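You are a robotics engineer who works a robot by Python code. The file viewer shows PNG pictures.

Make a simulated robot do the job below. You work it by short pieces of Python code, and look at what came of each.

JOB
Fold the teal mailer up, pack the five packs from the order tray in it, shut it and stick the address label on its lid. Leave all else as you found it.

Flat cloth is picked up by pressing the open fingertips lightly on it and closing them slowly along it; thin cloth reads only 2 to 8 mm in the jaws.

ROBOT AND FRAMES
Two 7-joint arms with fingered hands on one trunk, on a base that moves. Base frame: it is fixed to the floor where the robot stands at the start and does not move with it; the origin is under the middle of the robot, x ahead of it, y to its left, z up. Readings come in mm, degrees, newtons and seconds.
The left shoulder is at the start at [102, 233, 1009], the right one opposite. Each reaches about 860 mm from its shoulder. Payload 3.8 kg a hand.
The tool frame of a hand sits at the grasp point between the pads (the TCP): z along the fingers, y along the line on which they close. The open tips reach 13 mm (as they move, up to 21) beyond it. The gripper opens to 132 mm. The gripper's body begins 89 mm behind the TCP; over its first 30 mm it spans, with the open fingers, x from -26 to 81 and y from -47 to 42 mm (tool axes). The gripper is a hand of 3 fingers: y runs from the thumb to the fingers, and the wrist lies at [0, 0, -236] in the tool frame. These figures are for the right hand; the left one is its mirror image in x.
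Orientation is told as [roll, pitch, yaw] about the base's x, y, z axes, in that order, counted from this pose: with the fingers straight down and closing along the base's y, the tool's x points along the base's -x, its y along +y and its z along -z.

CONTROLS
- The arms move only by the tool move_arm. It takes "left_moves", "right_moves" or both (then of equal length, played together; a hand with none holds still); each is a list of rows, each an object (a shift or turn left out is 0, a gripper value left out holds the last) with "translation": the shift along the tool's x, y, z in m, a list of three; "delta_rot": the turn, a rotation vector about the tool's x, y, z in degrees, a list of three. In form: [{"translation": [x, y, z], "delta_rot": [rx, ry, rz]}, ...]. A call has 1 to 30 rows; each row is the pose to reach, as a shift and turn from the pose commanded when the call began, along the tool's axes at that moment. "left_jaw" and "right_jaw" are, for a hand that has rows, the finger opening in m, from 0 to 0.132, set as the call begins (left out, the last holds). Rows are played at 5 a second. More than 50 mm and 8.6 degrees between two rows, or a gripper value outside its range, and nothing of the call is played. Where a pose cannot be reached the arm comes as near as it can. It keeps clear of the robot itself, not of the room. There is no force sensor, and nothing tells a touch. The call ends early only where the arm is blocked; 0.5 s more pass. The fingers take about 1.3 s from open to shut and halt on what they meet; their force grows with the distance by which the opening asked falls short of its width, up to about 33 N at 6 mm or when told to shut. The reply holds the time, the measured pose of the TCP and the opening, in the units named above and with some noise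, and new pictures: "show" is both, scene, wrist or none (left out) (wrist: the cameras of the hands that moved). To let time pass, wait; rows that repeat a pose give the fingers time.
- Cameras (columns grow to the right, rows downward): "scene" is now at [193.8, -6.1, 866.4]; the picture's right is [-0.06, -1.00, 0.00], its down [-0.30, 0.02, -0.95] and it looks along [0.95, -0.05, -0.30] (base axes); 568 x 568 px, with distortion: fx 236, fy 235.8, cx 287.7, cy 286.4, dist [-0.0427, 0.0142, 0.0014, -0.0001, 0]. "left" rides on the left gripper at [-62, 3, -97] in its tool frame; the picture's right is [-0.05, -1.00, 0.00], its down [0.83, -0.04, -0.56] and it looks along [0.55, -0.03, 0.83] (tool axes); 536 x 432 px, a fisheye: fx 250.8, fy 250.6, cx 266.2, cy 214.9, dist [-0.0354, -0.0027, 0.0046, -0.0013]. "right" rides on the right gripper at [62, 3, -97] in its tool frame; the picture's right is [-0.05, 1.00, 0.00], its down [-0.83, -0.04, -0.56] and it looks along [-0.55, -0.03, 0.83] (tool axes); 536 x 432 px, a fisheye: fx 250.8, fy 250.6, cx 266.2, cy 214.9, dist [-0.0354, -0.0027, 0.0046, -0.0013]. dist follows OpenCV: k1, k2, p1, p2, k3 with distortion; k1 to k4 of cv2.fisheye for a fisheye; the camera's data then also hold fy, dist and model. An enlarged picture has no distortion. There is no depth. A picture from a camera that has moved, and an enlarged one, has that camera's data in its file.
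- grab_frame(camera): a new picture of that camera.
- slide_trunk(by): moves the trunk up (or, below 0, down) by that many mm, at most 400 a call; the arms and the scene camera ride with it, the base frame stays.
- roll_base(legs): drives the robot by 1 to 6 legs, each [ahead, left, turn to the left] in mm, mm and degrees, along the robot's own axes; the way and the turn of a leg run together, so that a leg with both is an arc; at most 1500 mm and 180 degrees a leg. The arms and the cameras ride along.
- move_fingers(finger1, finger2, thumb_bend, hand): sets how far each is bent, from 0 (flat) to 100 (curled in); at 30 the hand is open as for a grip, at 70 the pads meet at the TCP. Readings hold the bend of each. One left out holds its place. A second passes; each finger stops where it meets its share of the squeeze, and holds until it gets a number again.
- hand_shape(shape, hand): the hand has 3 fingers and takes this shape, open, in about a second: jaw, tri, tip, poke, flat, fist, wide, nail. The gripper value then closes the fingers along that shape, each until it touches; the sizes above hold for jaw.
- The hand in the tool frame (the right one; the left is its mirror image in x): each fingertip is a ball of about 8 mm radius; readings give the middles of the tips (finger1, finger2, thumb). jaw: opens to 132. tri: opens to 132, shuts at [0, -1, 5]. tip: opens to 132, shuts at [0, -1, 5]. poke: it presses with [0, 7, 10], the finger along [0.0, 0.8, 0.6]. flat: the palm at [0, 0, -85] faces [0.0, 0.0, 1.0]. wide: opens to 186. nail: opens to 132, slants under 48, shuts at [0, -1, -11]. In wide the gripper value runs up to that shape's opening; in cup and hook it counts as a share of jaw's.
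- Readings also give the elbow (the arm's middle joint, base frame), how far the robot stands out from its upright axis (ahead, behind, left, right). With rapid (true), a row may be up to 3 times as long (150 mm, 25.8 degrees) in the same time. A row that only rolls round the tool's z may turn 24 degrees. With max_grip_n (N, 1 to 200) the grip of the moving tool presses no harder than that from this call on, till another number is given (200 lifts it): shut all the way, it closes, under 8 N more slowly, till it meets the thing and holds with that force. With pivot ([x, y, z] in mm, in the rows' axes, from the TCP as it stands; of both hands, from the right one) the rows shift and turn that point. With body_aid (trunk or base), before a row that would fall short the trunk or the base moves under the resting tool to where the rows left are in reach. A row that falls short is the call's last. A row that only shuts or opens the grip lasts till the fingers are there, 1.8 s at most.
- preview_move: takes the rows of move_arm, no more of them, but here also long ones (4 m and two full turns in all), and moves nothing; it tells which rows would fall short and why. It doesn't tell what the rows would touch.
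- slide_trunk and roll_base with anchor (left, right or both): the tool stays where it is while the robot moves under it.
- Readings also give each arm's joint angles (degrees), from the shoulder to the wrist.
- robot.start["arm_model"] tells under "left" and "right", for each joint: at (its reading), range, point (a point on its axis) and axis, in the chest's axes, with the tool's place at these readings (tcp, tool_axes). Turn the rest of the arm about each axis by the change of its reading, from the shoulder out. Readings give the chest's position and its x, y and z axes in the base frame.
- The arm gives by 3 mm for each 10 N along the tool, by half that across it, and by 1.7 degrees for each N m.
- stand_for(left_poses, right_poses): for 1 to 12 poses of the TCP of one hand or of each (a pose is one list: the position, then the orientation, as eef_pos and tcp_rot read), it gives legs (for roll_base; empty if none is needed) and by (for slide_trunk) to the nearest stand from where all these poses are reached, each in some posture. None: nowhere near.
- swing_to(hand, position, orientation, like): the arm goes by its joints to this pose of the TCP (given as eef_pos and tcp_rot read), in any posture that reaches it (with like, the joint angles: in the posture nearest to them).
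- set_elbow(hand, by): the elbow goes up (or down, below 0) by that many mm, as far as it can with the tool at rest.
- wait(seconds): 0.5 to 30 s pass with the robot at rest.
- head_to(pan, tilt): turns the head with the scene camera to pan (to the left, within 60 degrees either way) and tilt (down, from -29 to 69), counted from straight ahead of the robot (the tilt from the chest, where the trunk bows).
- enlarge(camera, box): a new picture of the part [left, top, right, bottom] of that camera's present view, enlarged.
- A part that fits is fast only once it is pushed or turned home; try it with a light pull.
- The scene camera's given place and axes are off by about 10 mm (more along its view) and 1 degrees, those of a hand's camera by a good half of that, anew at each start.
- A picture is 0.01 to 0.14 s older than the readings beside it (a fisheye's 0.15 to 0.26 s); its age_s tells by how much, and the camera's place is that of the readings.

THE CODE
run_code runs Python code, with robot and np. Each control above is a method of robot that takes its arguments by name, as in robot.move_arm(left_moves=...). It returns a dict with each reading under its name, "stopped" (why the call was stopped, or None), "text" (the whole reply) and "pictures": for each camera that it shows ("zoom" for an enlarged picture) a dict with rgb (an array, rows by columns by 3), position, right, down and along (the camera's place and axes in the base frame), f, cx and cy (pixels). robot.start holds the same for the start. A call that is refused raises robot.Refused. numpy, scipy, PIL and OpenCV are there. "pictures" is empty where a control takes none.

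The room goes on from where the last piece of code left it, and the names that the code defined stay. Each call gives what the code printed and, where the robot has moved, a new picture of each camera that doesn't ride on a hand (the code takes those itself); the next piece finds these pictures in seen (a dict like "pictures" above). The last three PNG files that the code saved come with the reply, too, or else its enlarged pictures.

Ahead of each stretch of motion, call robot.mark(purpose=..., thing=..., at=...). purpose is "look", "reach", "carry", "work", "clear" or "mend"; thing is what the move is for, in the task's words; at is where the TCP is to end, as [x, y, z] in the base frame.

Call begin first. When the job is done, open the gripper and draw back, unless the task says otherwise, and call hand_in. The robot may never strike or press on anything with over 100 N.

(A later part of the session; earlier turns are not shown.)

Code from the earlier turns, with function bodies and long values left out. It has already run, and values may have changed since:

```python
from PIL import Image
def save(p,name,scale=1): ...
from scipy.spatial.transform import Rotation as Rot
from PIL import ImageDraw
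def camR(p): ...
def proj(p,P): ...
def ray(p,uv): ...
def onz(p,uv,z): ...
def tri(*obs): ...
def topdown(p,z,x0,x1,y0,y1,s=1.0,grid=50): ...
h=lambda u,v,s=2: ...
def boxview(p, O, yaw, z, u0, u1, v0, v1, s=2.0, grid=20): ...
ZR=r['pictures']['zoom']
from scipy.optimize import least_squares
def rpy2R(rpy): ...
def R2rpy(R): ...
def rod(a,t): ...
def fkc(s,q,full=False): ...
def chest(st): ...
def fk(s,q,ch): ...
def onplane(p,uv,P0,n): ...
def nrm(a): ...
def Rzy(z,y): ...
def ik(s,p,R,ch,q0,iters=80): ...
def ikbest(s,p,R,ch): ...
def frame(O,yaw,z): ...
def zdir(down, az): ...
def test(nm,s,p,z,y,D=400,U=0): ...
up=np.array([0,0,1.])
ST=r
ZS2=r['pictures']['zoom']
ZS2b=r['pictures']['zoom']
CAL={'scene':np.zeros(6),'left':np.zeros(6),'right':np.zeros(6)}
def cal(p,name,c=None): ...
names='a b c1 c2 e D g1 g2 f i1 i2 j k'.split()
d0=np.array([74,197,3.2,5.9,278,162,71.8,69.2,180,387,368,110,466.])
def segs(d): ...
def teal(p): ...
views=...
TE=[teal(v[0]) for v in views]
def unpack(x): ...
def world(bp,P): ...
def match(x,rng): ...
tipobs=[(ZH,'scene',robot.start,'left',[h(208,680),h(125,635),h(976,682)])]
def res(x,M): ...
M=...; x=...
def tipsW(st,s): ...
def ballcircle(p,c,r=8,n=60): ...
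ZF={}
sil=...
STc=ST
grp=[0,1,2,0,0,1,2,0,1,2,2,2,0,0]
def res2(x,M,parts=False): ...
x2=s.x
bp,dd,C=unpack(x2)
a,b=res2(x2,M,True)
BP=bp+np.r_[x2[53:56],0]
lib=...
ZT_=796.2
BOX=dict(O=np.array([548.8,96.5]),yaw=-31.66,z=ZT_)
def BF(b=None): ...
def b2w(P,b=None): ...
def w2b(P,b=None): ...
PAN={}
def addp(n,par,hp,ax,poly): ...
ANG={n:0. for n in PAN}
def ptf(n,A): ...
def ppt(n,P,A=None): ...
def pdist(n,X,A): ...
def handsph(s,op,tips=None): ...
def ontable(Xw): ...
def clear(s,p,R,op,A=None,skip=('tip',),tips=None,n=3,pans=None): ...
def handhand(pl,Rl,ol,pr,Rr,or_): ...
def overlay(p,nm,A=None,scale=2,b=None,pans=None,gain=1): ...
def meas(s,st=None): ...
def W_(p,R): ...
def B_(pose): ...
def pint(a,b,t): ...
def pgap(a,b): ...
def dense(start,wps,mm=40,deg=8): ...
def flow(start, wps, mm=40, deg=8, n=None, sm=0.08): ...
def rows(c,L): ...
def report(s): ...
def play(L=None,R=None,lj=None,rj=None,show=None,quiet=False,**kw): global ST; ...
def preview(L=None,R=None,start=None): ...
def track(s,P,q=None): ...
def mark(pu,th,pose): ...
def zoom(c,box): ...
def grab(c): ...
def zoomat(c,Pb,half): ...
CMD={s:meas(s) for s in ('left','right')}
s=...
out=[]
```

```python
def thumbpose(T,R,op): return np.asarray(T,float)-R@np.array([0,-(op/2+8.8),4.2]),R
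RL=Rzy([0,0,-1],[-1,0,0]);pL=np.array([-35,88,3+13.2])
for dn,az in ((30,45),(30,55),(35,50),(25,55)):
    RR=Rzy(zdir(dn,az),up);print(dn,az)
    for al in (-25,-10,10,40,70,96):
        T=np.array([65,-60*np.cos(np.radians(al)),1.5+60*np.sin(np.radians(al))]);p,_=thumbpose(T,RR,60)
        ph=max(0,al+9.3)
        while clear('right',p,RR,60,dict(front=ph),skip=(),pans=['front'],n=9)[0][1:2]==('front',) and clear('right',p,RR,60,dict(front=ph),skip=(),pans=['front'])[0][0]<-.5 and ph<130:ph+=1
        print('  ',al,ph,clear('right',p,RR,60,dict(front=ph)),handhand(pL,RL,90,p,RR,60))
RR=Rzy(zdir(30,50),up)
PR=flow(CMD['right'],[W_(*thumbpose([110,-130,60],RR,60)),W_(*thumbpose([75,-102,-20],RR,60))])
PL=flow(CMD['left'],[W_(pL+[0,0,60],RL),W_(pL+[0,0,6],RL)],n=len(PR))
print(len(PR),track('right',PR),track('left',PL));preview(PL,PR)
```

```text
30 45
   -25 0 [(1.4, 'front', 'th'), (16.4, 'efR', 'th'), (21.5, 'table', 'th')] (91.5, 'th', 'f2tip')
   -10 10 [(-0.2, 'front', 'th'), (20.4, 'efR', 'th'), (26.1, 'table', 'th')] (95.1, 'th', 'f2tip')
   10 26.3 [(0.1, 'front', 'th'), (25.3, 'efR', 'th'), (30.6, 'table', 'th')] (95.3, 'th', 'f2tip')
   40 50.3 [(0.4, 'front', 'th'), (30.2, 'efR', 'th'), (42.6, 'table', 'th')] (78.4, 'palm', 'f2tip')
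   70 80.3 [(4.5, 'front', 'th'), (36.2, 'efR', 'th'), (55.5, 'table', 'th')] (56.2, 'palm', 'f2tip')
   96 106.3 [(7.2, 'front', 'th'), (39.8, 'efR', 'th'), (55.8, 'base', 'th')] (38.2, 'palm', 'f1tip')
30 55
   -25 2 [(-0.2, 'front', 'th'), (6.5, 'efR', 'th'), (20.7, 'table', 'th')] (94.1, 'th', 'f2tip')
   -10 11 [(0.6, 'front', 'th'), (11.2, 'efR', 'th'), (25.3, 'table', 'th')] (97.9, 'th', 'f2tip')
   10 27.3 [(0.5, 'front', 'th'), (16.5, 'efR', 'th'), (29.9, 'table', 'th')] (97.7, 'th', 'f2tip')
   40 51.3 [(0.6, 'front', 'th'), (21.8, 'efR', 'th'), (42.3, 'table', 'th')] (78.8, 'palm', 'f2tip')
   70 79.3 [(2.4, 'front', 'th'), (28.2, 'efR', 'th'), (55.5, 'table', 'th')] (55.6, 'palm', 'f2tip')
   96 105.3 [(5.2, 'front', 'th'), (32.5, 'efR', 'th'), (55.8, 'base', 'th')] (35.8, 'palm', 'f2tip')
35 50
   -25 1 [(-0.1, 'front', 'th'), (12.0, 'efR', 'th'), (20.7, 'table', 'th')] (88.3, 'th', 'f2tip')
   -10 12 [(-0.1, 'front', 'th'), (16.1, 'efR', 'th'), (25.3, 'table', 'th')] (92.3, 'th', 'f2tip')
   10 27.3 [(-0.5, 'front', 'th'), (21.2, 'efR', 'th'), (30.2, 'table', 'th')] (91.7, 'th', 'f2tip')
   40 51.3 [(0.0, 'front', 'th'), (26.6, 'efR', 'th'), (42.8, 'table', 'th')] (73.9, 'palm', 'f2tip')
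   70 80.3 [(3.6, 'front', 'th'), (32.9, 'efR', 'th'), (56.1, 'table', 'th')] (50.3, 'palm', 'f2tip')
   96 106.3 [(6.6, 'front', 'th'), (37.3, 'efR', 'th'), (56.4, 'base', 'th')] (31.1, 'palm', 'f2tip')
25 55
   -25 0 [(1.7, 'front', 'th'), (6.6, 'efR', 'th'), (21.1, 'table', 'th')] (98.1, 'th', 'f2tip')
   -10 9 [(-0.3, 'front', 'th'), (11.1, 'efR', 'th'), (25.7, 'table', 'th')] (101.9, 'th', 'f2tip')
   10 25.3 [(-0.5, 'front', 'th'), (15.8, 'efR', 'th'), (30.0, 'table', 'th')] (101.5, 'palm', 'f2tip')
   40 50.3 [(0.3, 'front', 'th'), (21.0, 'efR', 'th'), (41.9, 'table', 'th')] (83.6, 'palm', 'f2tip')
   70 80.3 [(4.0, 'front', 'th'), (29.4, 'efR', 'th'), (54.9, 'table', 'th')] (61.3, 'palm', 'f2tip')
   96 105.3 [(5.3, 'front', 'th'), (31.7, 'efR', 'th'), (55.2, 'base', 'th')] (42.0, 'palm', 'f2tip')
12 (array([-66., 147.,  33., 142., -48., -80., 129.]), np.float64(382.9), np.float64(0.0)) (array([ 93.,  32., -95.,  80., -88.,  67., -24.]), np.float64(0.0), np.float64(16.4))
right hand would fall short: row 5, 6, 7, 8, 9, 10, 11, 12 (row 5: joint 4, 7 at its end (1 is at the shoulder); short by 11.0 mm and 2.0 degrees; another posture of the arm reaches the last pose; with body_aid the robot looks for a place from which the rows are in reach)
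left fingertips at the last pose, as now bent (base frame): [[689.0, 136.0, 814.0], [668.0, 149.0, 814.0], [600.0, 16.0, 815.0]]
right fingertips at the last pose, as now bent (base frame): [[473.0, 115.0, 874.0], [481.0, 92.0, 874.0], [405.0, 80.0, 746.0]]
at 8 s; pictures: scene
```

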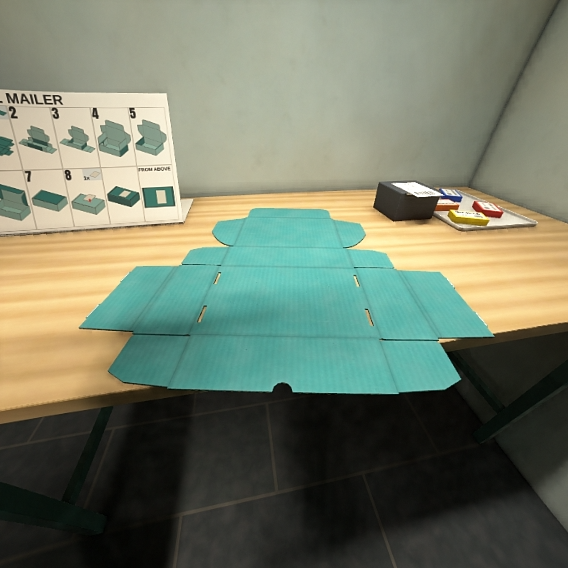

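```python
RR=Rzy(zdir(30,55),up)
for w1 in ([230,-20,250],[200,0,200]):
    R1_=Rzy(zdir(70,80),up)
    PR=flow(CMD['right'],[W_(w1,R1_),W_(*thumbpose([120,-110,50],RR,60)),W_(*thumbpose([85,-102,-20],RR,60))])
    print(len(PR),track('right',PR));preview(None,PR)
```

```text
13 (array([-66., 147.,  32., 138., -53., -69., 132.]), np.float64(333.7), np.float64(0.0))
right hand would fall short: row 11, 12, 13 (row 11: joint 1, 2 at its end (1 is at the shoulder); short by 29.0 mm and 5.0 degrees; another posture of the arm reaches the last pose; with body_aid the robot looks for a place from which the rows are in reach)
right fingertips at the last pose, as now bent (base frame): [[465.0, 111.0, 874.0], [475.0, 89.0, 874.0], [401.0, 70.0, 746.0]]
14 (array([-66., 147.,  32., 138., -53., -69., 132.]), np.float64(333.7), np.float64(0.0))
right hand would fall short: row 12, 13, 14 (row 12: joint 1, 2 at its end (1 is at the shoulder); short by 26.0 mm and 6.0 degrees; another posture of the arm reaches the last pose; with body_aid the robot looks for a place from which the rows are in reach)
right fingertips at the last pose, as now bent (base frame): [[465.0, 111.0, 874.0], [475.0, 89.0, 874.0], [401.0, 70.0, 746.0]]
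at 8 s; pictures: scene
```

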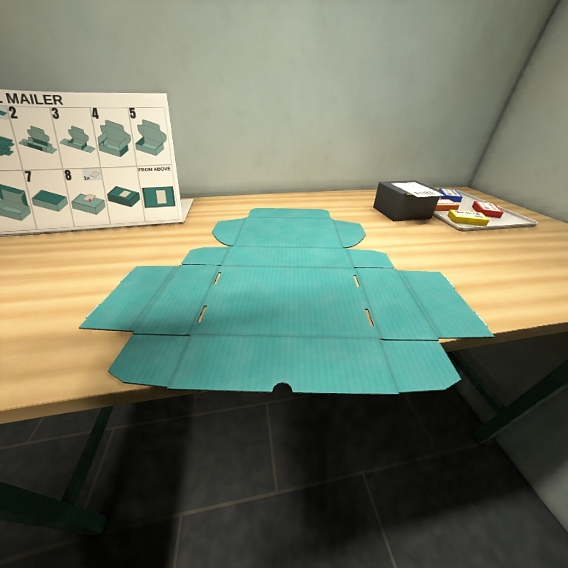

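```python
pre=W_(*thumbpose([130,-115,70],RR,60))
arc=lambda al,r=60,u=65:np.array([u,-r*np.cos(np.radians(al)),1.5+r*np.sin(np.radians(al))])
Pf=flow(pre,[W_(*thumbpose([85,-102,-20],RR,60))]+[W_(*thumbpose(arc(a),RR,60)) for a in (-25,0,30,60,96)],mm=20)
Pn=flow(Pf[-1],[W_(*thumbpose([230,-40,120],RR,60)),W_(*thumbpose([200,260,30],Rzy(zdir(45,55),up),60))])
for q0 in ([30,60,-60,120,-60,10,94],[10,50,-50,120,-100,30,120],[0,30,-30,120,-130,40,125],[20,80,-60,120,0,-10,0]):
    q,e,mg=ik('right',*pre,chest(ST),q0,30);print(q.round(),round(e,1),mg.round(),fk('right',q,chest(ST))[2][3].round(),w2b(fk('right',q,chest(ST))[2][3]).round())
    a=track('right',Pf,q);print('   ',a,track('right',Pn,a[0]))
```

```text
[ 56.  84. -95. 144. -27. -32.  86.] 72.8 0.0 [  51. -245. 1160.] [ 551. -244.  364.]
    (array([ 64.,  66., -84., 129.,   2., -28.,  71.]), np.float64(37.5), np.float64(0.0)) (array([  90.,   47., -112.,   57.,   -8.,   29.,  102.]), np.float64(0.0), np.float64(6.7))
[ -12.   11.   -0.  144. -127.   78.  144.] 33.6 0.0 [-28.  76. 870.] [ 320. -480.   74.]
    (array([  10.,    1.,   -4.,  127., -139.,   80.,  145.]), np.float64(6.6), np.float64(0.0)) (array([  55.,   27.,   -9.,   56., -116.,   69.,  130.]), np.float64(0.0), np.float64(8.8))
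[ -12.    9.    1.  144. -127.   80.  142.] 33.2 0.0 [-21.  87. 868.] [ 307. -480.   71.]
    (array([  10.,    1.,   -4.,  127., -139.,   80.,  145.]), np.float64(6.6), np.float64(0.0)) (array([  55.,   27.,   -9.,   56., -116.,   69.,  130.]), np.float64(0.0), np.float64(8.8))
[  9.  72. -39. 144.  21. -30.  30.] 58.3 0.0 [ -39. -195. 1057.] [ 556. -348.  260.]
    (array([ 32.,  53., -45., 129.,  36., -39.,  19.]), np.float64(24.6), np.float64(0.0)) (array([ 66.,  45., -55.,  57., 104., -46., -47.]), np.float64(0.0), np.float64(7.8))
at 8 s; pictures: none, as the robot has not moved
```

```python
for dn,az in ((10,45),(10,60),(15,55),(20,45),(20,60)):
  RR=Rzy(zdir(dn,az),up)
  pre=W_(*thumbpose([110,-112,0],RR,60))
  Pf=flow(pre,[W_(*thumbpose([80,-90,-22],RR,60))]+[W_(*thumbpose(arc(a),RR,60)) for a in (-25,0,30,60,96)],mm=20)
  Pn=flow(Pf[-1],[W_(*thumbpose([150,-15,60],RR,60)),W_(*thumbpose([250,0,70],RR,60)),W_(*thumbpose([200,260,30],Rzy(zdir(45,55),up),60))])
  for q0 in ([10,50,-50,120,-100,30,120],[0,30,-30,120,-130,40,125],[20,50,-40,120,30,-20,0]):
    q,e,mg=ik('right',*pre,chest(ST),q0,30);a=track('right',Pf,q);print(dn,az,q.round(),round(e,1),mg.round(),w2b(fk('right',q,chest(ST))[2][3]).round(),a[0],a[1],a[2],*track('right',Pn,a[0]))
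```

```text
10 45 [-20.  37. -27. 128. -97.  10. 112.] 0.0 16.0 [ 437. -517.  140.] [  -5.   -0.   -7.  126. -126.   50.  129.] 0.0 15.0 [  55.   28.  -11.   56. -114.   68.  130.] 0.0 16.3
10 45 [-21.  36. -26. 128. -97.  11. 111.] 0.0 16.0 [ 432. -521.  138.] [  -5.   -0.   -7.  126. -126.   50.  129.] 0.0 15.0 [  55.   28.  -11.   56. -114.   68.  130.] 0.0 16.3
10 45 [-16.  44. -34. 129.  18.  -1.   1.] 0.0 15.0 [ 471. -486.  154.] [  6.  36. -31. 127.  24. -22.   5.] 0.0 14.2 [  95.   45. -123.   57.   10.   29.   92.] 0.0 15.6
10 60 [-11.  48. -29. 124. -62.  19.  87.] 0.0 20.0 [ 488. -453.  160.] [ 29.  60. -54. 120. -51.  -2. 100.] 0.0 19.6 [ 75.  49. -77.  57. -55.  37. 127.] 0.0 23.3
10 60 [-14.  42. -23. 123. -72.  25.  94.] 0.0 21.0 [ 466. -474.  145.] [  10.   38.  -25.  119. -100.   28.  134.] 0.0 20.3 [ 66.  45. -54.  57. -77.  46. 133.] 0.0 23.9
10 60 [  4.  63. -51. 124.  33.  11.  -1.] 0.0 20.0 [ 534. -374.  211.] [ 26.  58. -50. 120.  41.  -2.   7.] 0.0 19.7 [  91.   47. -114.   57.   -5.   29.  100.] 0.0 22.9
15 55 [ -14.   42.  -25.  129. -101.   20.  122.] 0.0 15.0 [ 465. -479.  146.] [   2.    6.   -5.  124. -121.   60.  133.] 0.0 16.1 [  55.   29.  -14.   56. -112.   66.  131.] 0.0 19.0
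15 55 [ -17.   35.  -19.  129. -101.   28.  119.] 0.0 15.0 [ 434. -501.  131.] [   2.    6.   -5.  124. -121.   61.  133.] 0.0 16.1 [  55.   29.  -14.   56. -112.   66.  131.] 0.0 19.0
15 55 [ -4.  57. -41. 129.  28.  -3.   1.] 0.0 15.0 [ 518. -415.  188.] [ 19.  50. -39. 125.  38. -19.   6.] 0.0 15.1 [  92.   47. -117.   57.    0.   29.   97.] 0.0 17.9
20 45 [ -26.   10.  -10.  134. -124.   46.  125.] 0.0 10.0 [ 301. -558.  104.] [  -1.   -5.   -6.  130. -141.   65.  139.] 0.0 10.7 [  55.   26.   -7.   56. -118.   70.  129.] 0.0 11.7
20 45 [ -26.    8.  -10.  134. -124.   48.  123.] 0.0 10.0 [ 291. -560.  103.] [  -1.   -5.   -6.  130. -141.   65.  139.] 0.0 10.7 [  55.   26.   -7.   56. -118.   70.  129.] 0.0 11.7
20 45 [-14.  44. -32. 135.  17. -20.   4.] 0.0 9.0 [ 468. -476.  148.] [ 11.  35. -30. 130.  25. -40.   7.] 0.0 9.8 [  96.   45. -126.   57.   14.   29.   89.] 0.0 11.2
20 60 [ -12.   40.  -21.  130. -107.   33.  129.] 0.0 14.0 [ 456. -469.  135.] [   7.    8.   -4.  123. -122.   68.  136.] 0.0 16.1 [  56.   30.  -15.   56. -111.   66.  131.] 0.0 19.8
20 60 [ -15.   32.  -15.  130. -107.   41.  125.] 0.0 14.0 [ 420. -490.  117.] [   7.    8.   -4.  123. -122.   69.  135.] 0.0 16.1 [  56.   30.  -15.   56. -111.   66.  131.] 0.0 19.8
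20 60 [  4.  62. -45. 131.  35.  -7.  -0.] 0.0 13.0 [ 532. -376.  208.] [ 28.  56. -45. 124.  47. -20.   4.] 0.0 14.9 [  92.   47. -117.   57.   -1.   29.   98.] 0.0 18.2
at 8 s; pictures: none, as the robot has not moved
```

```python
RR=Rzy(zdir(15,60),up)
pre=W_(*thumbpose([200,-100,90],RR,60))
q,e,mg=ik('right',*pre,chest(ST),[-14,42,-25,124,-90,25,115],20);print(q.round(),e,mg)
assert e<1
mark('reach','teal mailer',pre)
ST=robot.hand_shape(shape='nail',hand='right');print(ST['right_fingertips'],ST['right_grip_width'])
ST=robot.swing_to(hand='right',position=pre[0].round(1).tolist(),orientation=R2rpy(pre[1]).round(2).tolist(),like=q.round(1).tolist());print(ST['text'])
CMD['right']=pre;report('right')
```

```text
[-20.  58.  -2. 134. -66.  30. 111.] 3.3267543933877514e-13 10.132924951581685
[[12.2, 74.5, 5.7], [-12.4, 74.1, 4.7], [0.2, -74.7, 4.6]] 131.9
t: 12.4
left_eef_pos: [656.9, 123.2, 1146.7]
left_tcp_rot: [0.1, -0.1, -31.0]
left_grip_width: 131.9
left_shape: jaw
left_bend: [30.0, 30.0, 30.0]
left_fingertips: [[-11.5, 74.2, 5.1], [12.2, 74.2, 5.9], [-0.1, -75.6, 3.7]]
left_joint angles: [105.4, 43.9, -57.1, 82.3, -79.9, 111.1, -25.3]
left_elbow: [654.2, 399.0, 1273.4]
right_eef_pos: [364.0, -17.5, 924.7]
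right_tcp_rot: [75.1, -0.2, -61.6]
right_grip_width: 131.9
right_shape: nail
right_bend: [30.0, 30.0, 30.0]
right_fingertips: [[12.2, 74.5, 5.7], [-12.4, 74.1, 4.7], [0.2, -74.7, 4.6]]
right_joint angles: [-20.2, 58.2, -1.3, 134.3, -66.0, 30.0, 110.1]
right_elbow: [-135.7, -102.4, 1021.3]
trunk travel left (down, up): [-474.0, 8.0]
robot x, y, heading: [203.0, 294.7, -31.3]
stands out: [566.0, 280.0, 398.0, 595.0]
chest position: [192.3, 301.0, 1176.2]
chest axes: [[0.845, -0.5085, -0.1654], [0.5156, 0.8568, 0.0], [0.1417, -0.0853, 0.9862]]
head pan, tilt: [0.1, 38.0]
  right tcp [194.  -97.5 128.5] off [-0.8 -0.5 -0.1] rot off [ 0.2 -0.   0.1] grip 131.9 q [-20, 58, -1, 134, -66, 30, 110] tips [[166.4, -95.9, 199.0], [179.7, -75.2, 198.9], [206.9, -104.8, 55.1]]
at 12 s; pictures: scene
```

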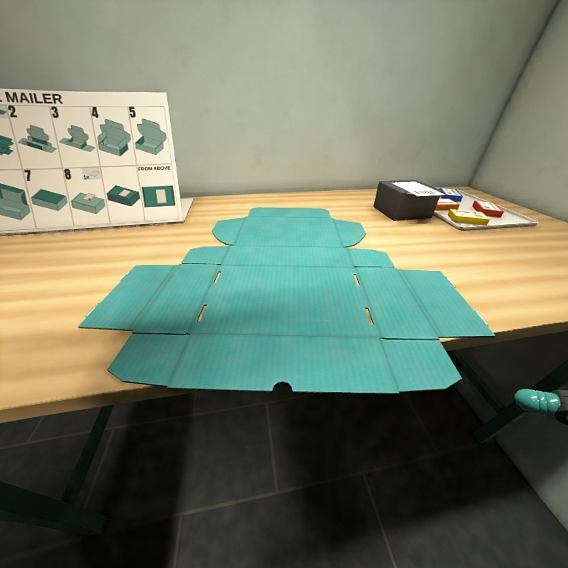

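```python
PL=flow(CMD['left'],[W_(pL+[0,0,70],RL),W_(pL+[0,0,10],RL)],mm=42)+[W_(pL+[0,0,3],RL),W_(pL+[0,0,-2],RL)]
PR=flow(CMD['right'],[W_(*thumbpose([120,-108,10],RR,60)),W_(*thumbpose([85,-90,-24],RR,60)),W_(*thumbpose(arc(-25),RR,60))],n=len(PL),mm=30)
print(len(PL),len(PR),min(clear('right',*B_(p),60,skip=())[0] for p in PR))
mark('reach','teal mailer',PR[-1])
play(PL,PR,lj=90,rj=60,show='wrist')
print(ST['left_fingertips'],ST['right_fingertips'])
save(ST['pictures']['right'],'r.png',2);save(ST['pictures']['left'],'l.png',2)
```

```text
10 10 (3.8, 'front', 'th')
  left tcp [-33.4  87.7  20.6] off [ 1.6 -0.3  6.4] rot off [0.2 0.3 0.2] grip 88.9 q [84, 31, -80, 79, -99, 78, -25] tips [[-86.1, 99.4, 16.1], [-86.4, 76.2, 16.1], [20.5, 87.8, 16.3]]
  right tcp [ 58.9 -51.2  14.9] off [-0.9  0.2  0.2] rot off [ 0.2 -0.1  0.1] grip 59.5 q [2, 39, -33, 117, -99, 21, 123] tips [[47.4, -58.1, 50.9], [59.5, -38.3, 51.4], [70.8, -58.2, -21.7]]
[[-11.8, 52.6, 4.8], [11.4, 53.0, 4.7], [0.1, -53.9, 4.0]] [[11.6, 36.5, -3.0], [-11.6, 36.8, -3.7], [0.3, -38.9, -3.9]]
at 15 s; pictures: scene, r.png, l.png
```

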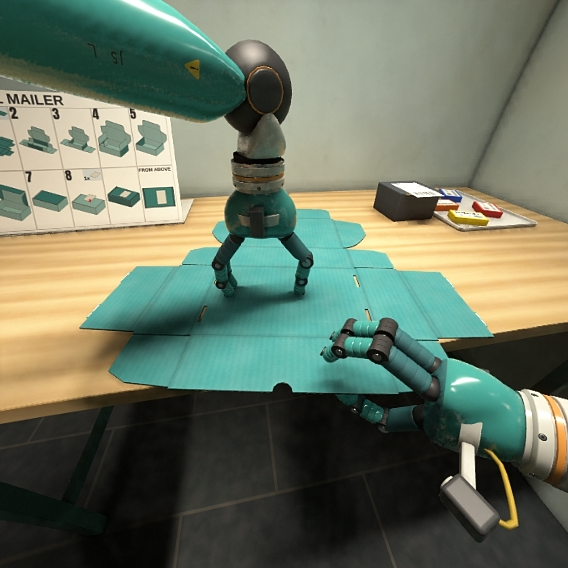

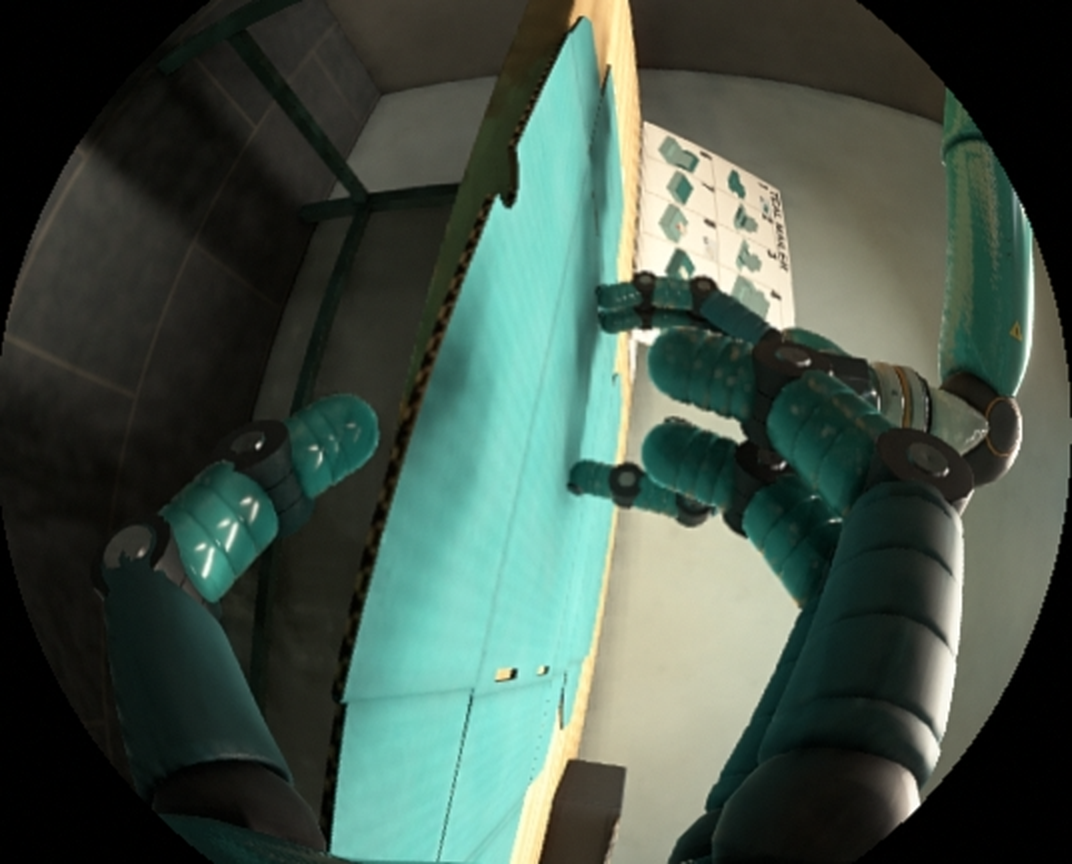

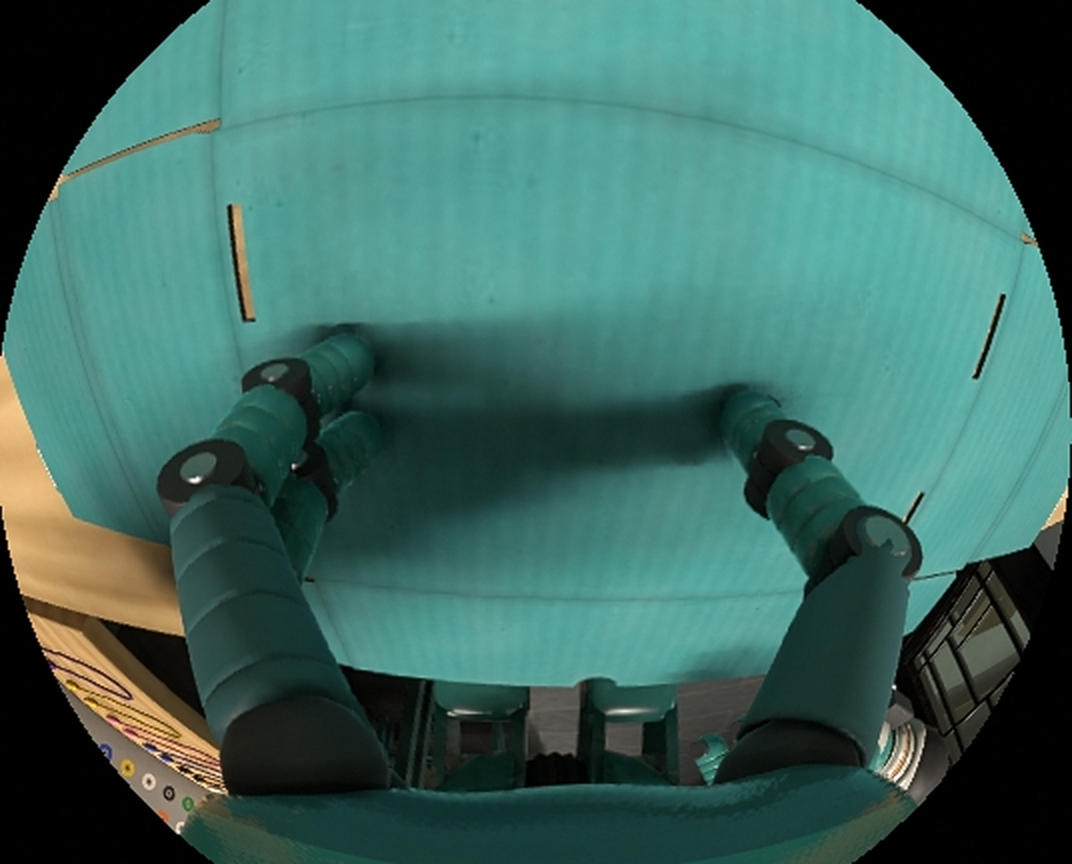

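```python
L3=grab('left');R3=grab('right');ZS3=zoom('scene',[190,220,420,450]);ST3=ST
ZR3=zoom('right',[270,120,370,270])
im=Image.fromarray(ZS3['rgb']).resize((1136,1136),Image.LANCZOS);d=ImageDraw.Draw(im)
for s in ('left','right'):
    for c in tipsW(ST,s): d.line([tuple(u*2+.5) for u in ballcircle(cal(ZS3,'scene'),c)],fill=(255,255,0))
im.save('a.png')
im=Image.fromarray(ZR3['rgb']).resize((1072,1072),Image.LANCZOS);d=ImageDraw.Draw(im)
for s in ('left','right'):
    for c in tipsW(ST,s): d.line([tuple(u*2+.5) for u in np.clip(ballcircle(cal(ZR3,'right'),c),-3000,3000)],fill=(255,255,0))
im.save('b.png')
overlay(R3,'right').save('c.png')
```

```text
at 15 s; pictures: a.png, b.png, c.png
```

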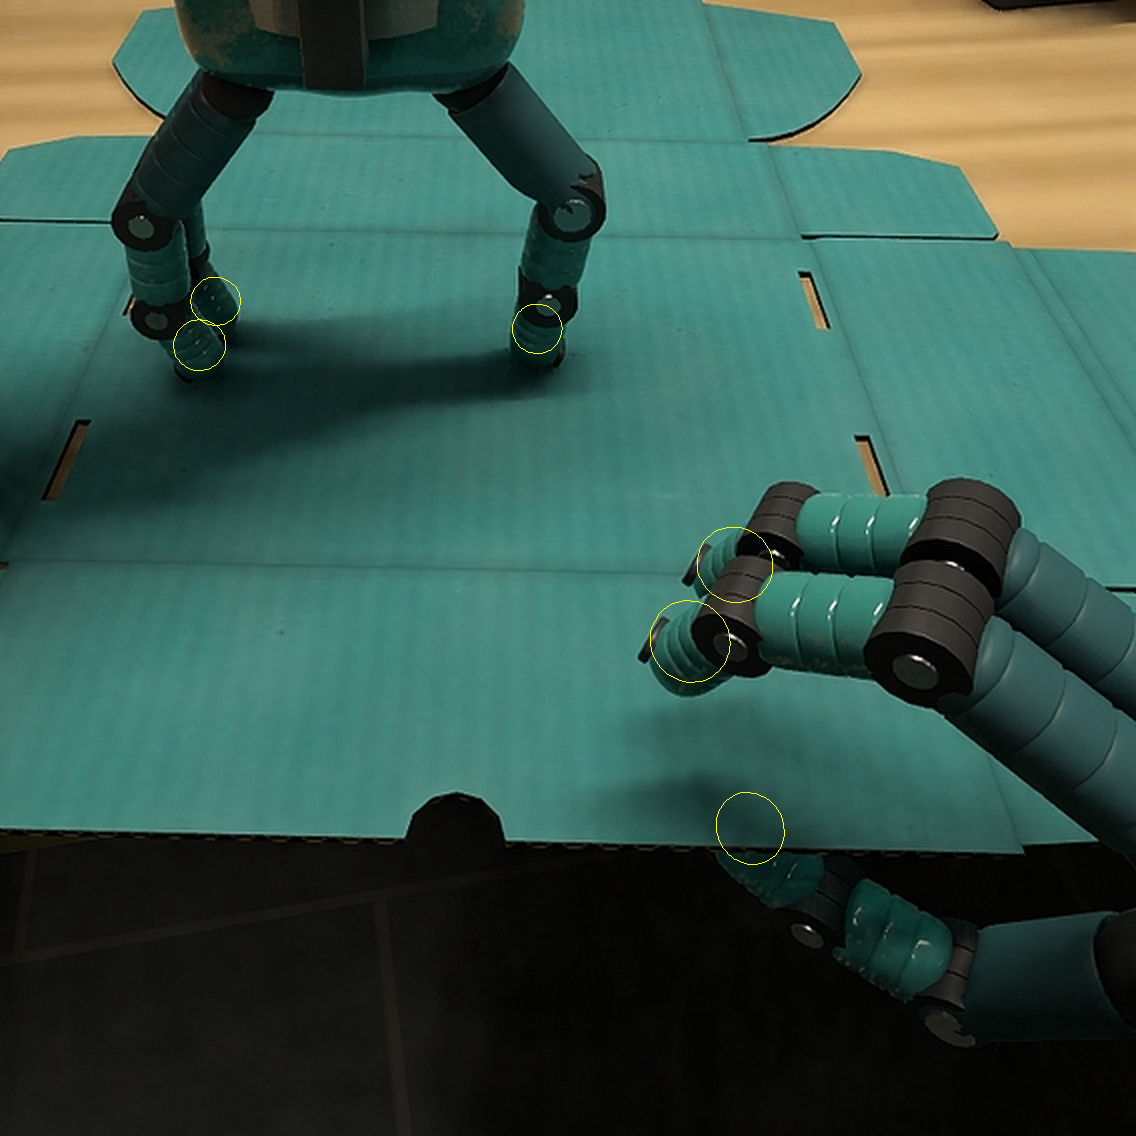

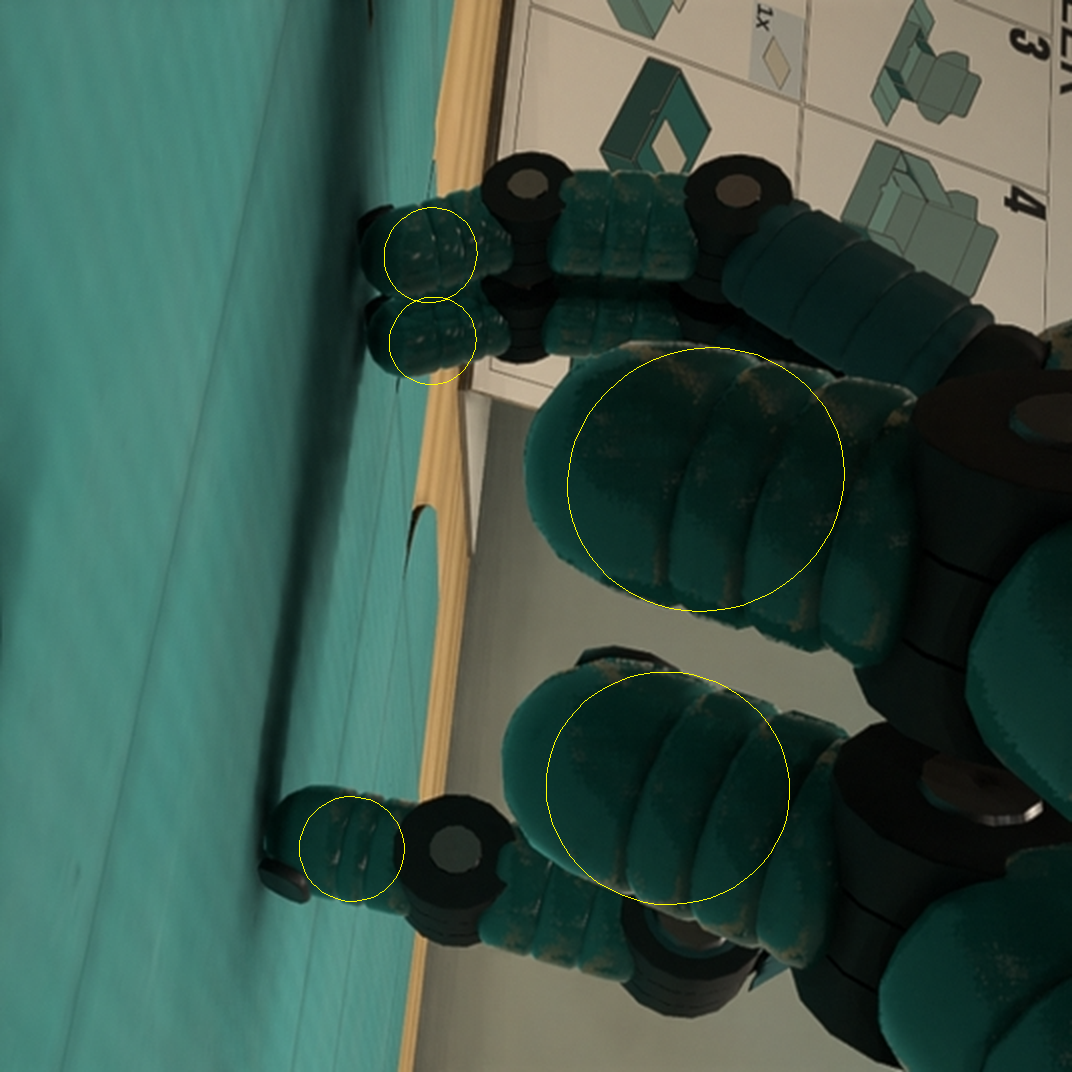

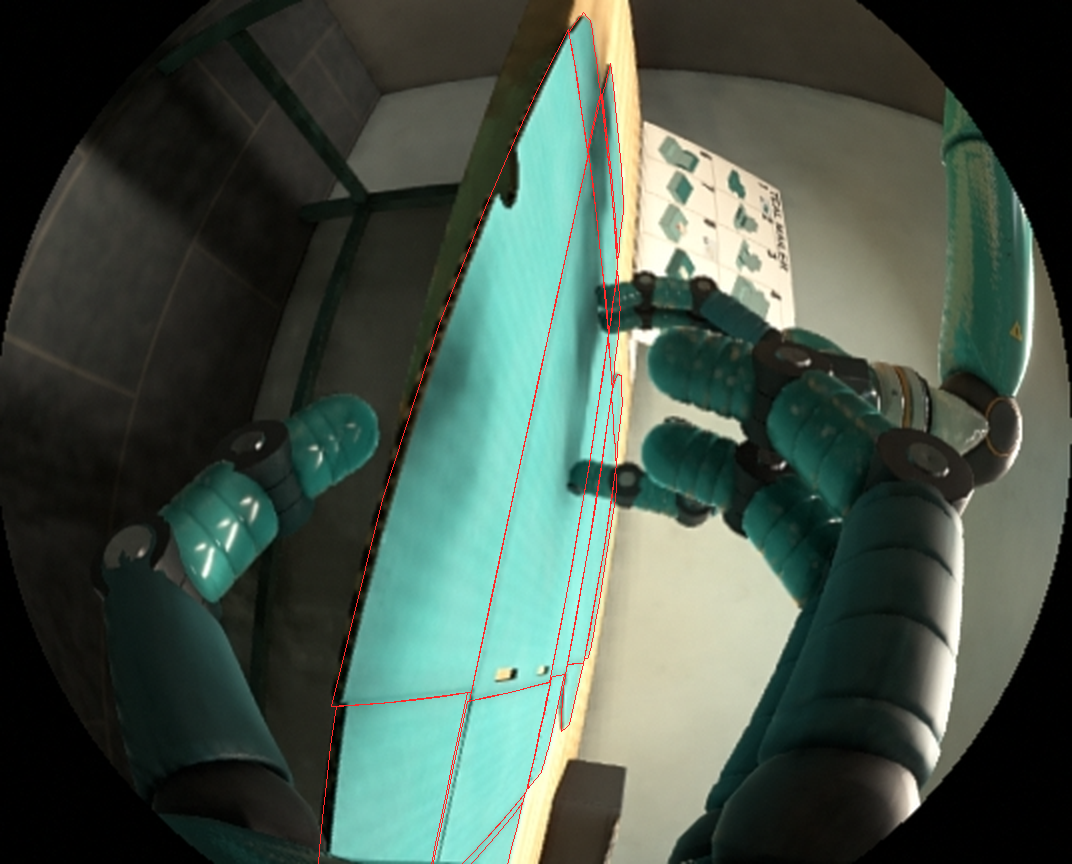

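```python
views+= [(R3,'right',1),(L3,'left',1)];grp+=[2,2];TE+=[teal(R3),teal(L3)]
xx=x2.copy();xx[:3]+=x2[53:56];M2=match(xx,4);M=M[:14]+M2[14:];print([len(m) for m in M2[14:]])
def ballW(st,s,dl,sl):
    t=np.array(st[s+'_fingertips']);t=t+dl*np.array([[0,-np.sin(sl),np.cos(sl)]]*2+[[0,np.sin(sl),np.cos(sl)]]);return np.array(st[s+'_eef_pos'])+t@rpy2R(st[s+'_tcp_rot']).T
sil2=[(ZF[k],k[0],STc,k[0],i,pts,0.1) for k,i,pts in sil]
sil2+=[(ZR3,'right',ST3,'right',0,[h(524,465),h(540,405),h(580,360),h(540,535)],0.8),(ZR3,'right',ST3,'right',1,[h(502,750),h(520,700),h(565,668),h(525,830)],0.8),
 (ZR3,'right',ST3,'left',2,[h(265,830),h(285,797),h(315,786)],0.25),(ZR3,'right',ST3,'left',1,[h(360,250),h(372,283),h(400,295)],0.25),(ZR3,'right',ST3,'left',0,[h(366,335),h(380,368),h(405,377)],0.25),
 (ZS3,'scene',ST3,'right',0,[h(651,662),h(662,686),h(688,696)],0.8),(ZS3,'scene',ST3,'left',2,[h(511,345),h(520,366),h(537,372)],0.25)]
pobs=[(L3,'left',[(-120,124.8,0),(120,124.8,0)],[h(242,263),h(989.5,336)]),(R3,'right',[(120,38.2,0),(120,124.8,0)],[h(506,674),h(543,670)])]
def res3(x,parts=False):
    bp,d,C=unpack(x);P,N=segs(d);out=[];bias=np.r_[x[35:49],x[50:52]];rad=x[49];dl=x[52];od=x[53:56]
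    for k,((p,nm,sg),m) in enumerate(zip(views,M)):
        if len(m)==0: continue
        b=bp+(np.r_[od,0] if grp[k]==2 else 0);W=world(b,P)
        uv=proj(cal(p,nm,C[nm]),W[m[:,0].astype(int)]);out.append((((uv-m[:,1:3])*m[:,3:5]).sum(1)+bias[k])/sg/1.5)
    o=[];b=bp+np.r_[od,0]
    for p,nm,P_,uvs in pobs:o.append((proj(cal(p,nm,C[nm]),world(b,np.array(P_,float)))-np.array(uvs)).ravel()/0.7)
    for p,nm,st,s,i,pts,sl in sil2:
        q=cal(p,nm,C[nm]);c=ballW(st,s,dl,sl)[i]-q['position'];o.append((np.linalg.norm(np.cross(ray(q,pts),c),axis=1)-rad)/(0.5 if nm==s else 1))
    o.append([(ballW(ST3,'left',dl,0.25)[:,2].mean()-rad-bp[3])/0.7])
    for p,nm,st,s,uvs in tipobs:o.append((proj(cal(p,nm,C[nm]),ballW(st,s,dl,0.1))-np.array(uvs)).ravel()/6)
    o+= [(d-d0)/3,C['scene']/[8,8,12,1,1,1],C['left']/[4,4,6,.6,.6,.6],C['right']/[4,4,6,.6,.6,.6],bias/1,[(rad-8.2)/.3],od/[1.5,1.5,.15]]
    if parts:return out,o
    return np.concatenate(out+o)
s=least_squares(res3,x2,loss='soft_l1');x3=s.x
bp,dd,C=unpack(x3);print(bp.round(2),dict(zip(names,dd.round(1).tolist())));print({k:v.round(2) for k,v in C.items()});print(x3[49:].round(2))
a,b=res3(x3,True);print([float(np.median(np.abs(t)).round(2)) for t in a]);print([np.round(t,1).tolist() for t in b[:17]])
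```

```text
[92, 27]
[552.54  95.9  -31.61 798.86] {'a': 76.8, 'b': 200.1, 'c1': 0.9, 'c2': 3.7, 'e': 281.1, 'D': 159.0, 'g1': 74.9, 'g2': 71.8, 'f': 180.5, 'i1': 387.8, 'i2': 368.6, 'j': 109.8, 'k': 465.3}
{'scene': array([-6.72,  0.76, -5.05, -0.26,  0.03, -0.72]), 'left': array([-3.94, -3.37, -4.49, -0.15, -0.56, -0.07]), 'right': array([ 4.4 , -0.03,  9.12, -0.21,  0.04,  0.67])}
[ 6.76 -0.39  0.02  4.77 -1.   -0.72 -0.01]
[0.35, 0.72, 0.13, 0.16, 0.27, 0.52, 0.23, 0.08, 0.08, 0.1, 0.08, 0.06, 0.06, 0.07, 0.11, 0.22]
[[-2.0, 0.5, -0.3, 0.5], [1.0, 4.6, 0.7, 3.2], [0.2, -0.2, -0.7, -0.2, 0.6], [-0.6, -0.9, -1.3, -0.4], [2.2, 1.2, -0.5, -0.8, -0.1], [-2.7, -2.8, -2.4, -0.9], [-0.3, -1.2, -1.9, -1.2], [0.1, -1.5, -1.8, -0.0, 2.5], [-0.3, 0.2, 1.2, 0.4], [0.6, 1.6, 1.8, 0.1], [1.9, 1.8, 1.5], [0.5, -0.1, -0.3], [0.7, -0.2, -0.4], [-0.4, 0.6, 1.3], [1.0, 2.5, 3.2], [3.1], [0.1, -0.3, 0.1, -0.7, 1.1, -0.7]]
at 15 s; pictures: none, as the robot has not moved
```

```python
BOX['z']=797.5
TH=np.array([0.3,-36.8,-1.8])
def tp(T,R,off=None): return W_(np.asarray(T,float)-R@(TH if off is None else off),R)
P=[tp(arc(a),RR) for a in np.r_[np.linspace(-17,88,10),94,97]]
mark('work','teal mailer',P[-1])
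play(None,P);report('left')
Z=zoom('scene',[150,220,450,450]);overlay(Z,'scene',dict(front=106),pans=['base','front','efR','efL']).save('a.png')
overlay(grab('right'),'right',dict(front=106),pans=['base','front','efR','efL']).save('b.png')
```

```text
right tcp [56.2 11.  95.8] off [ 0.8 -2.2 -0.3] rot off [-0.1 -0.3  0.1] grip 59.3 q [12, 36, -24, 121, -112, 35, 146] tips [[44.5, 4.3, 131.8], [56.6, 24.1, 132.3], [67.9, 4.2, 61.0]]
  left tcp [-32.6  88.7  18.8] off [2.4 0.7 5.9] rot off [-0.1  0.3 -0.3] grip 90.9 q [84, 31, -80, 78, -99, 78, -26] tips [[-85.2, 100.8, 14.3], [-86.2, 76.8, 13.6], [21.3, 88.3, 14.5]]
at 18 s; pictures: scene, a.png, b.png
```

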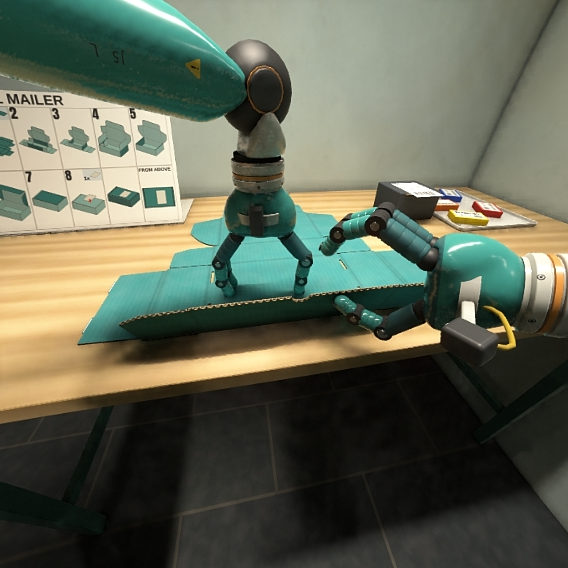

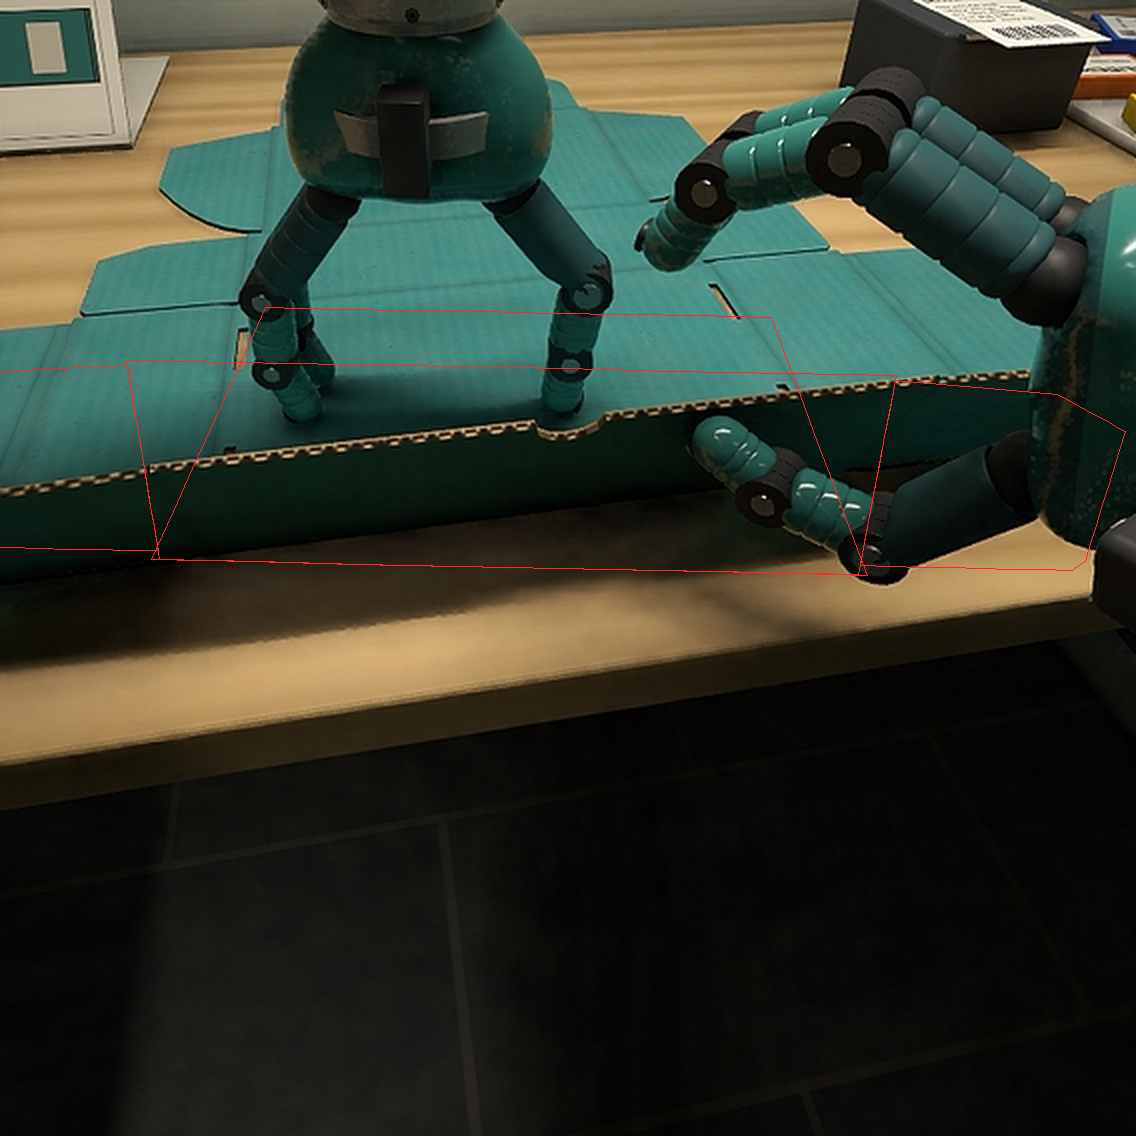

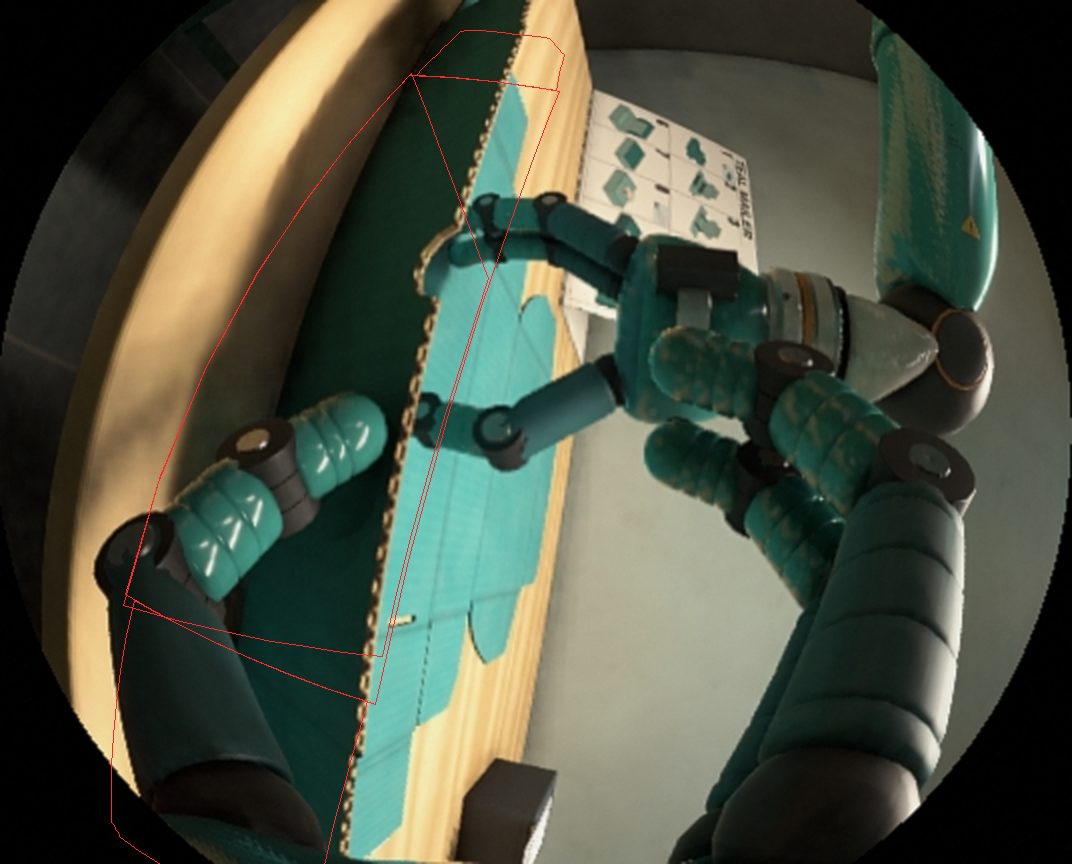

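```python
def fitpts(obs,free,pose=True,apply=True,zfree=False):
    def un(x):
        b=dict(O=BOX['O']+x[:2],yaw=BOX['yaw']+x[2],z=BOX['z']);return b,{**ANG,**dict(zip(free,x[3:]))}
    def f(x):
        b,A=un(x);o=[]
        for p,nm,pn,P,uv in obs:
            q=cal(p,nm);X=b2w(ppt(pn,P,A),b);d=ray(q,[uv])[0];v=X-q['position'];o.append(v-d*(v@d))
        o.append(x[:3]*(1e-3 if pose else 100));o.append((x[3:]-[ANG[k] for k in free])*1e-3);return np.concatenate(o)
    s=least_squares(f,np.r_[0,0,0,[ANG[k] for k in free]],loss='soft_l1');b,A=un(s.x)
    print('O',b['O'].round(1),'yaw',round(b['yaw'],2),'d',(s.x[:2]@BF()[1][:2,:2]).round(1),s.x[2].round(2),{k:round(float(A[k]),1) for k in free},'res',np.linalg.norm(s.fun[:3*len(obs)].reshape(-1,3),axis=1).round(1))
    if apply:BOX.update(b);ANG.update(A)
    return b,A
BOX0=dict(BOX);ANG['front']=75
fitpts([(Z,'scene','front',(-123.5,-75.5,1.5),h(150,468)),(Z,'scene','front',(0,-75.5,1.5),h(570,420)),(Z,'scene','front',(123.5,-75.5,1.5),h(896,383)),(Z,'scene','base',(120,124.8,3),h(724,301)),(Z,'scene','base',(-120,124.8,3),h(241,347)),(Z,'scene','ebR',(200,167,3),h(829,249)),(Z,'scene','ebL',(-200,167,3),h(80,314))],['front'])
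overlay(Z,'scene').save('a.png');overlay(grab('right'),'right').save('b.png')
z=zoom('scene',[200,245,320,320]);save(z,'c.png',2)
report('left');report('right');print(ST['left_fingertips'],ST['right_fingertips'])
```

```text
O [567.5  70.2] yaw -20.02 d [12.6 29.7] 11.64 {'front': 66.2} res [ 1.6  0.1 13.2  0.7  1.   2.1  1.3]
  left tcp [-32.4  66.9  18.8] off [2.5 0.2 5.9] rot off [-0.   0.3 -0.3] grip 90.9 q [84, 31, -80, 78, -99, 78, -26] tips [[-81.4, 89.3, 14.3], [-87.3, 66.0, 13.6], [20.3, 55.6, 14.5]]
  right tcp [ 38.9 -27.1  95.8] off [ 0.3 -2.3 -0.3] rot off [-0.2 -0.2  0.1] grip 59.3 q [12, 36, -24, 121, -112, 35, 146] tips [[26.2, -31.3, 131.8], [42.0, -14.3, 132.3], [49.0, -36.2, 61.0]]
[[-11.8, 52.6, 4.8], [12.2, 53.5, 5.5], [0.1, -53.9, 4.0]] [[11.6, 36.5, -3.0], [-11.6, 36.8, -3.7], [0.1, -37.1, -3.9]]
at 18 s; pictures: a.png, b.png, c.png
```

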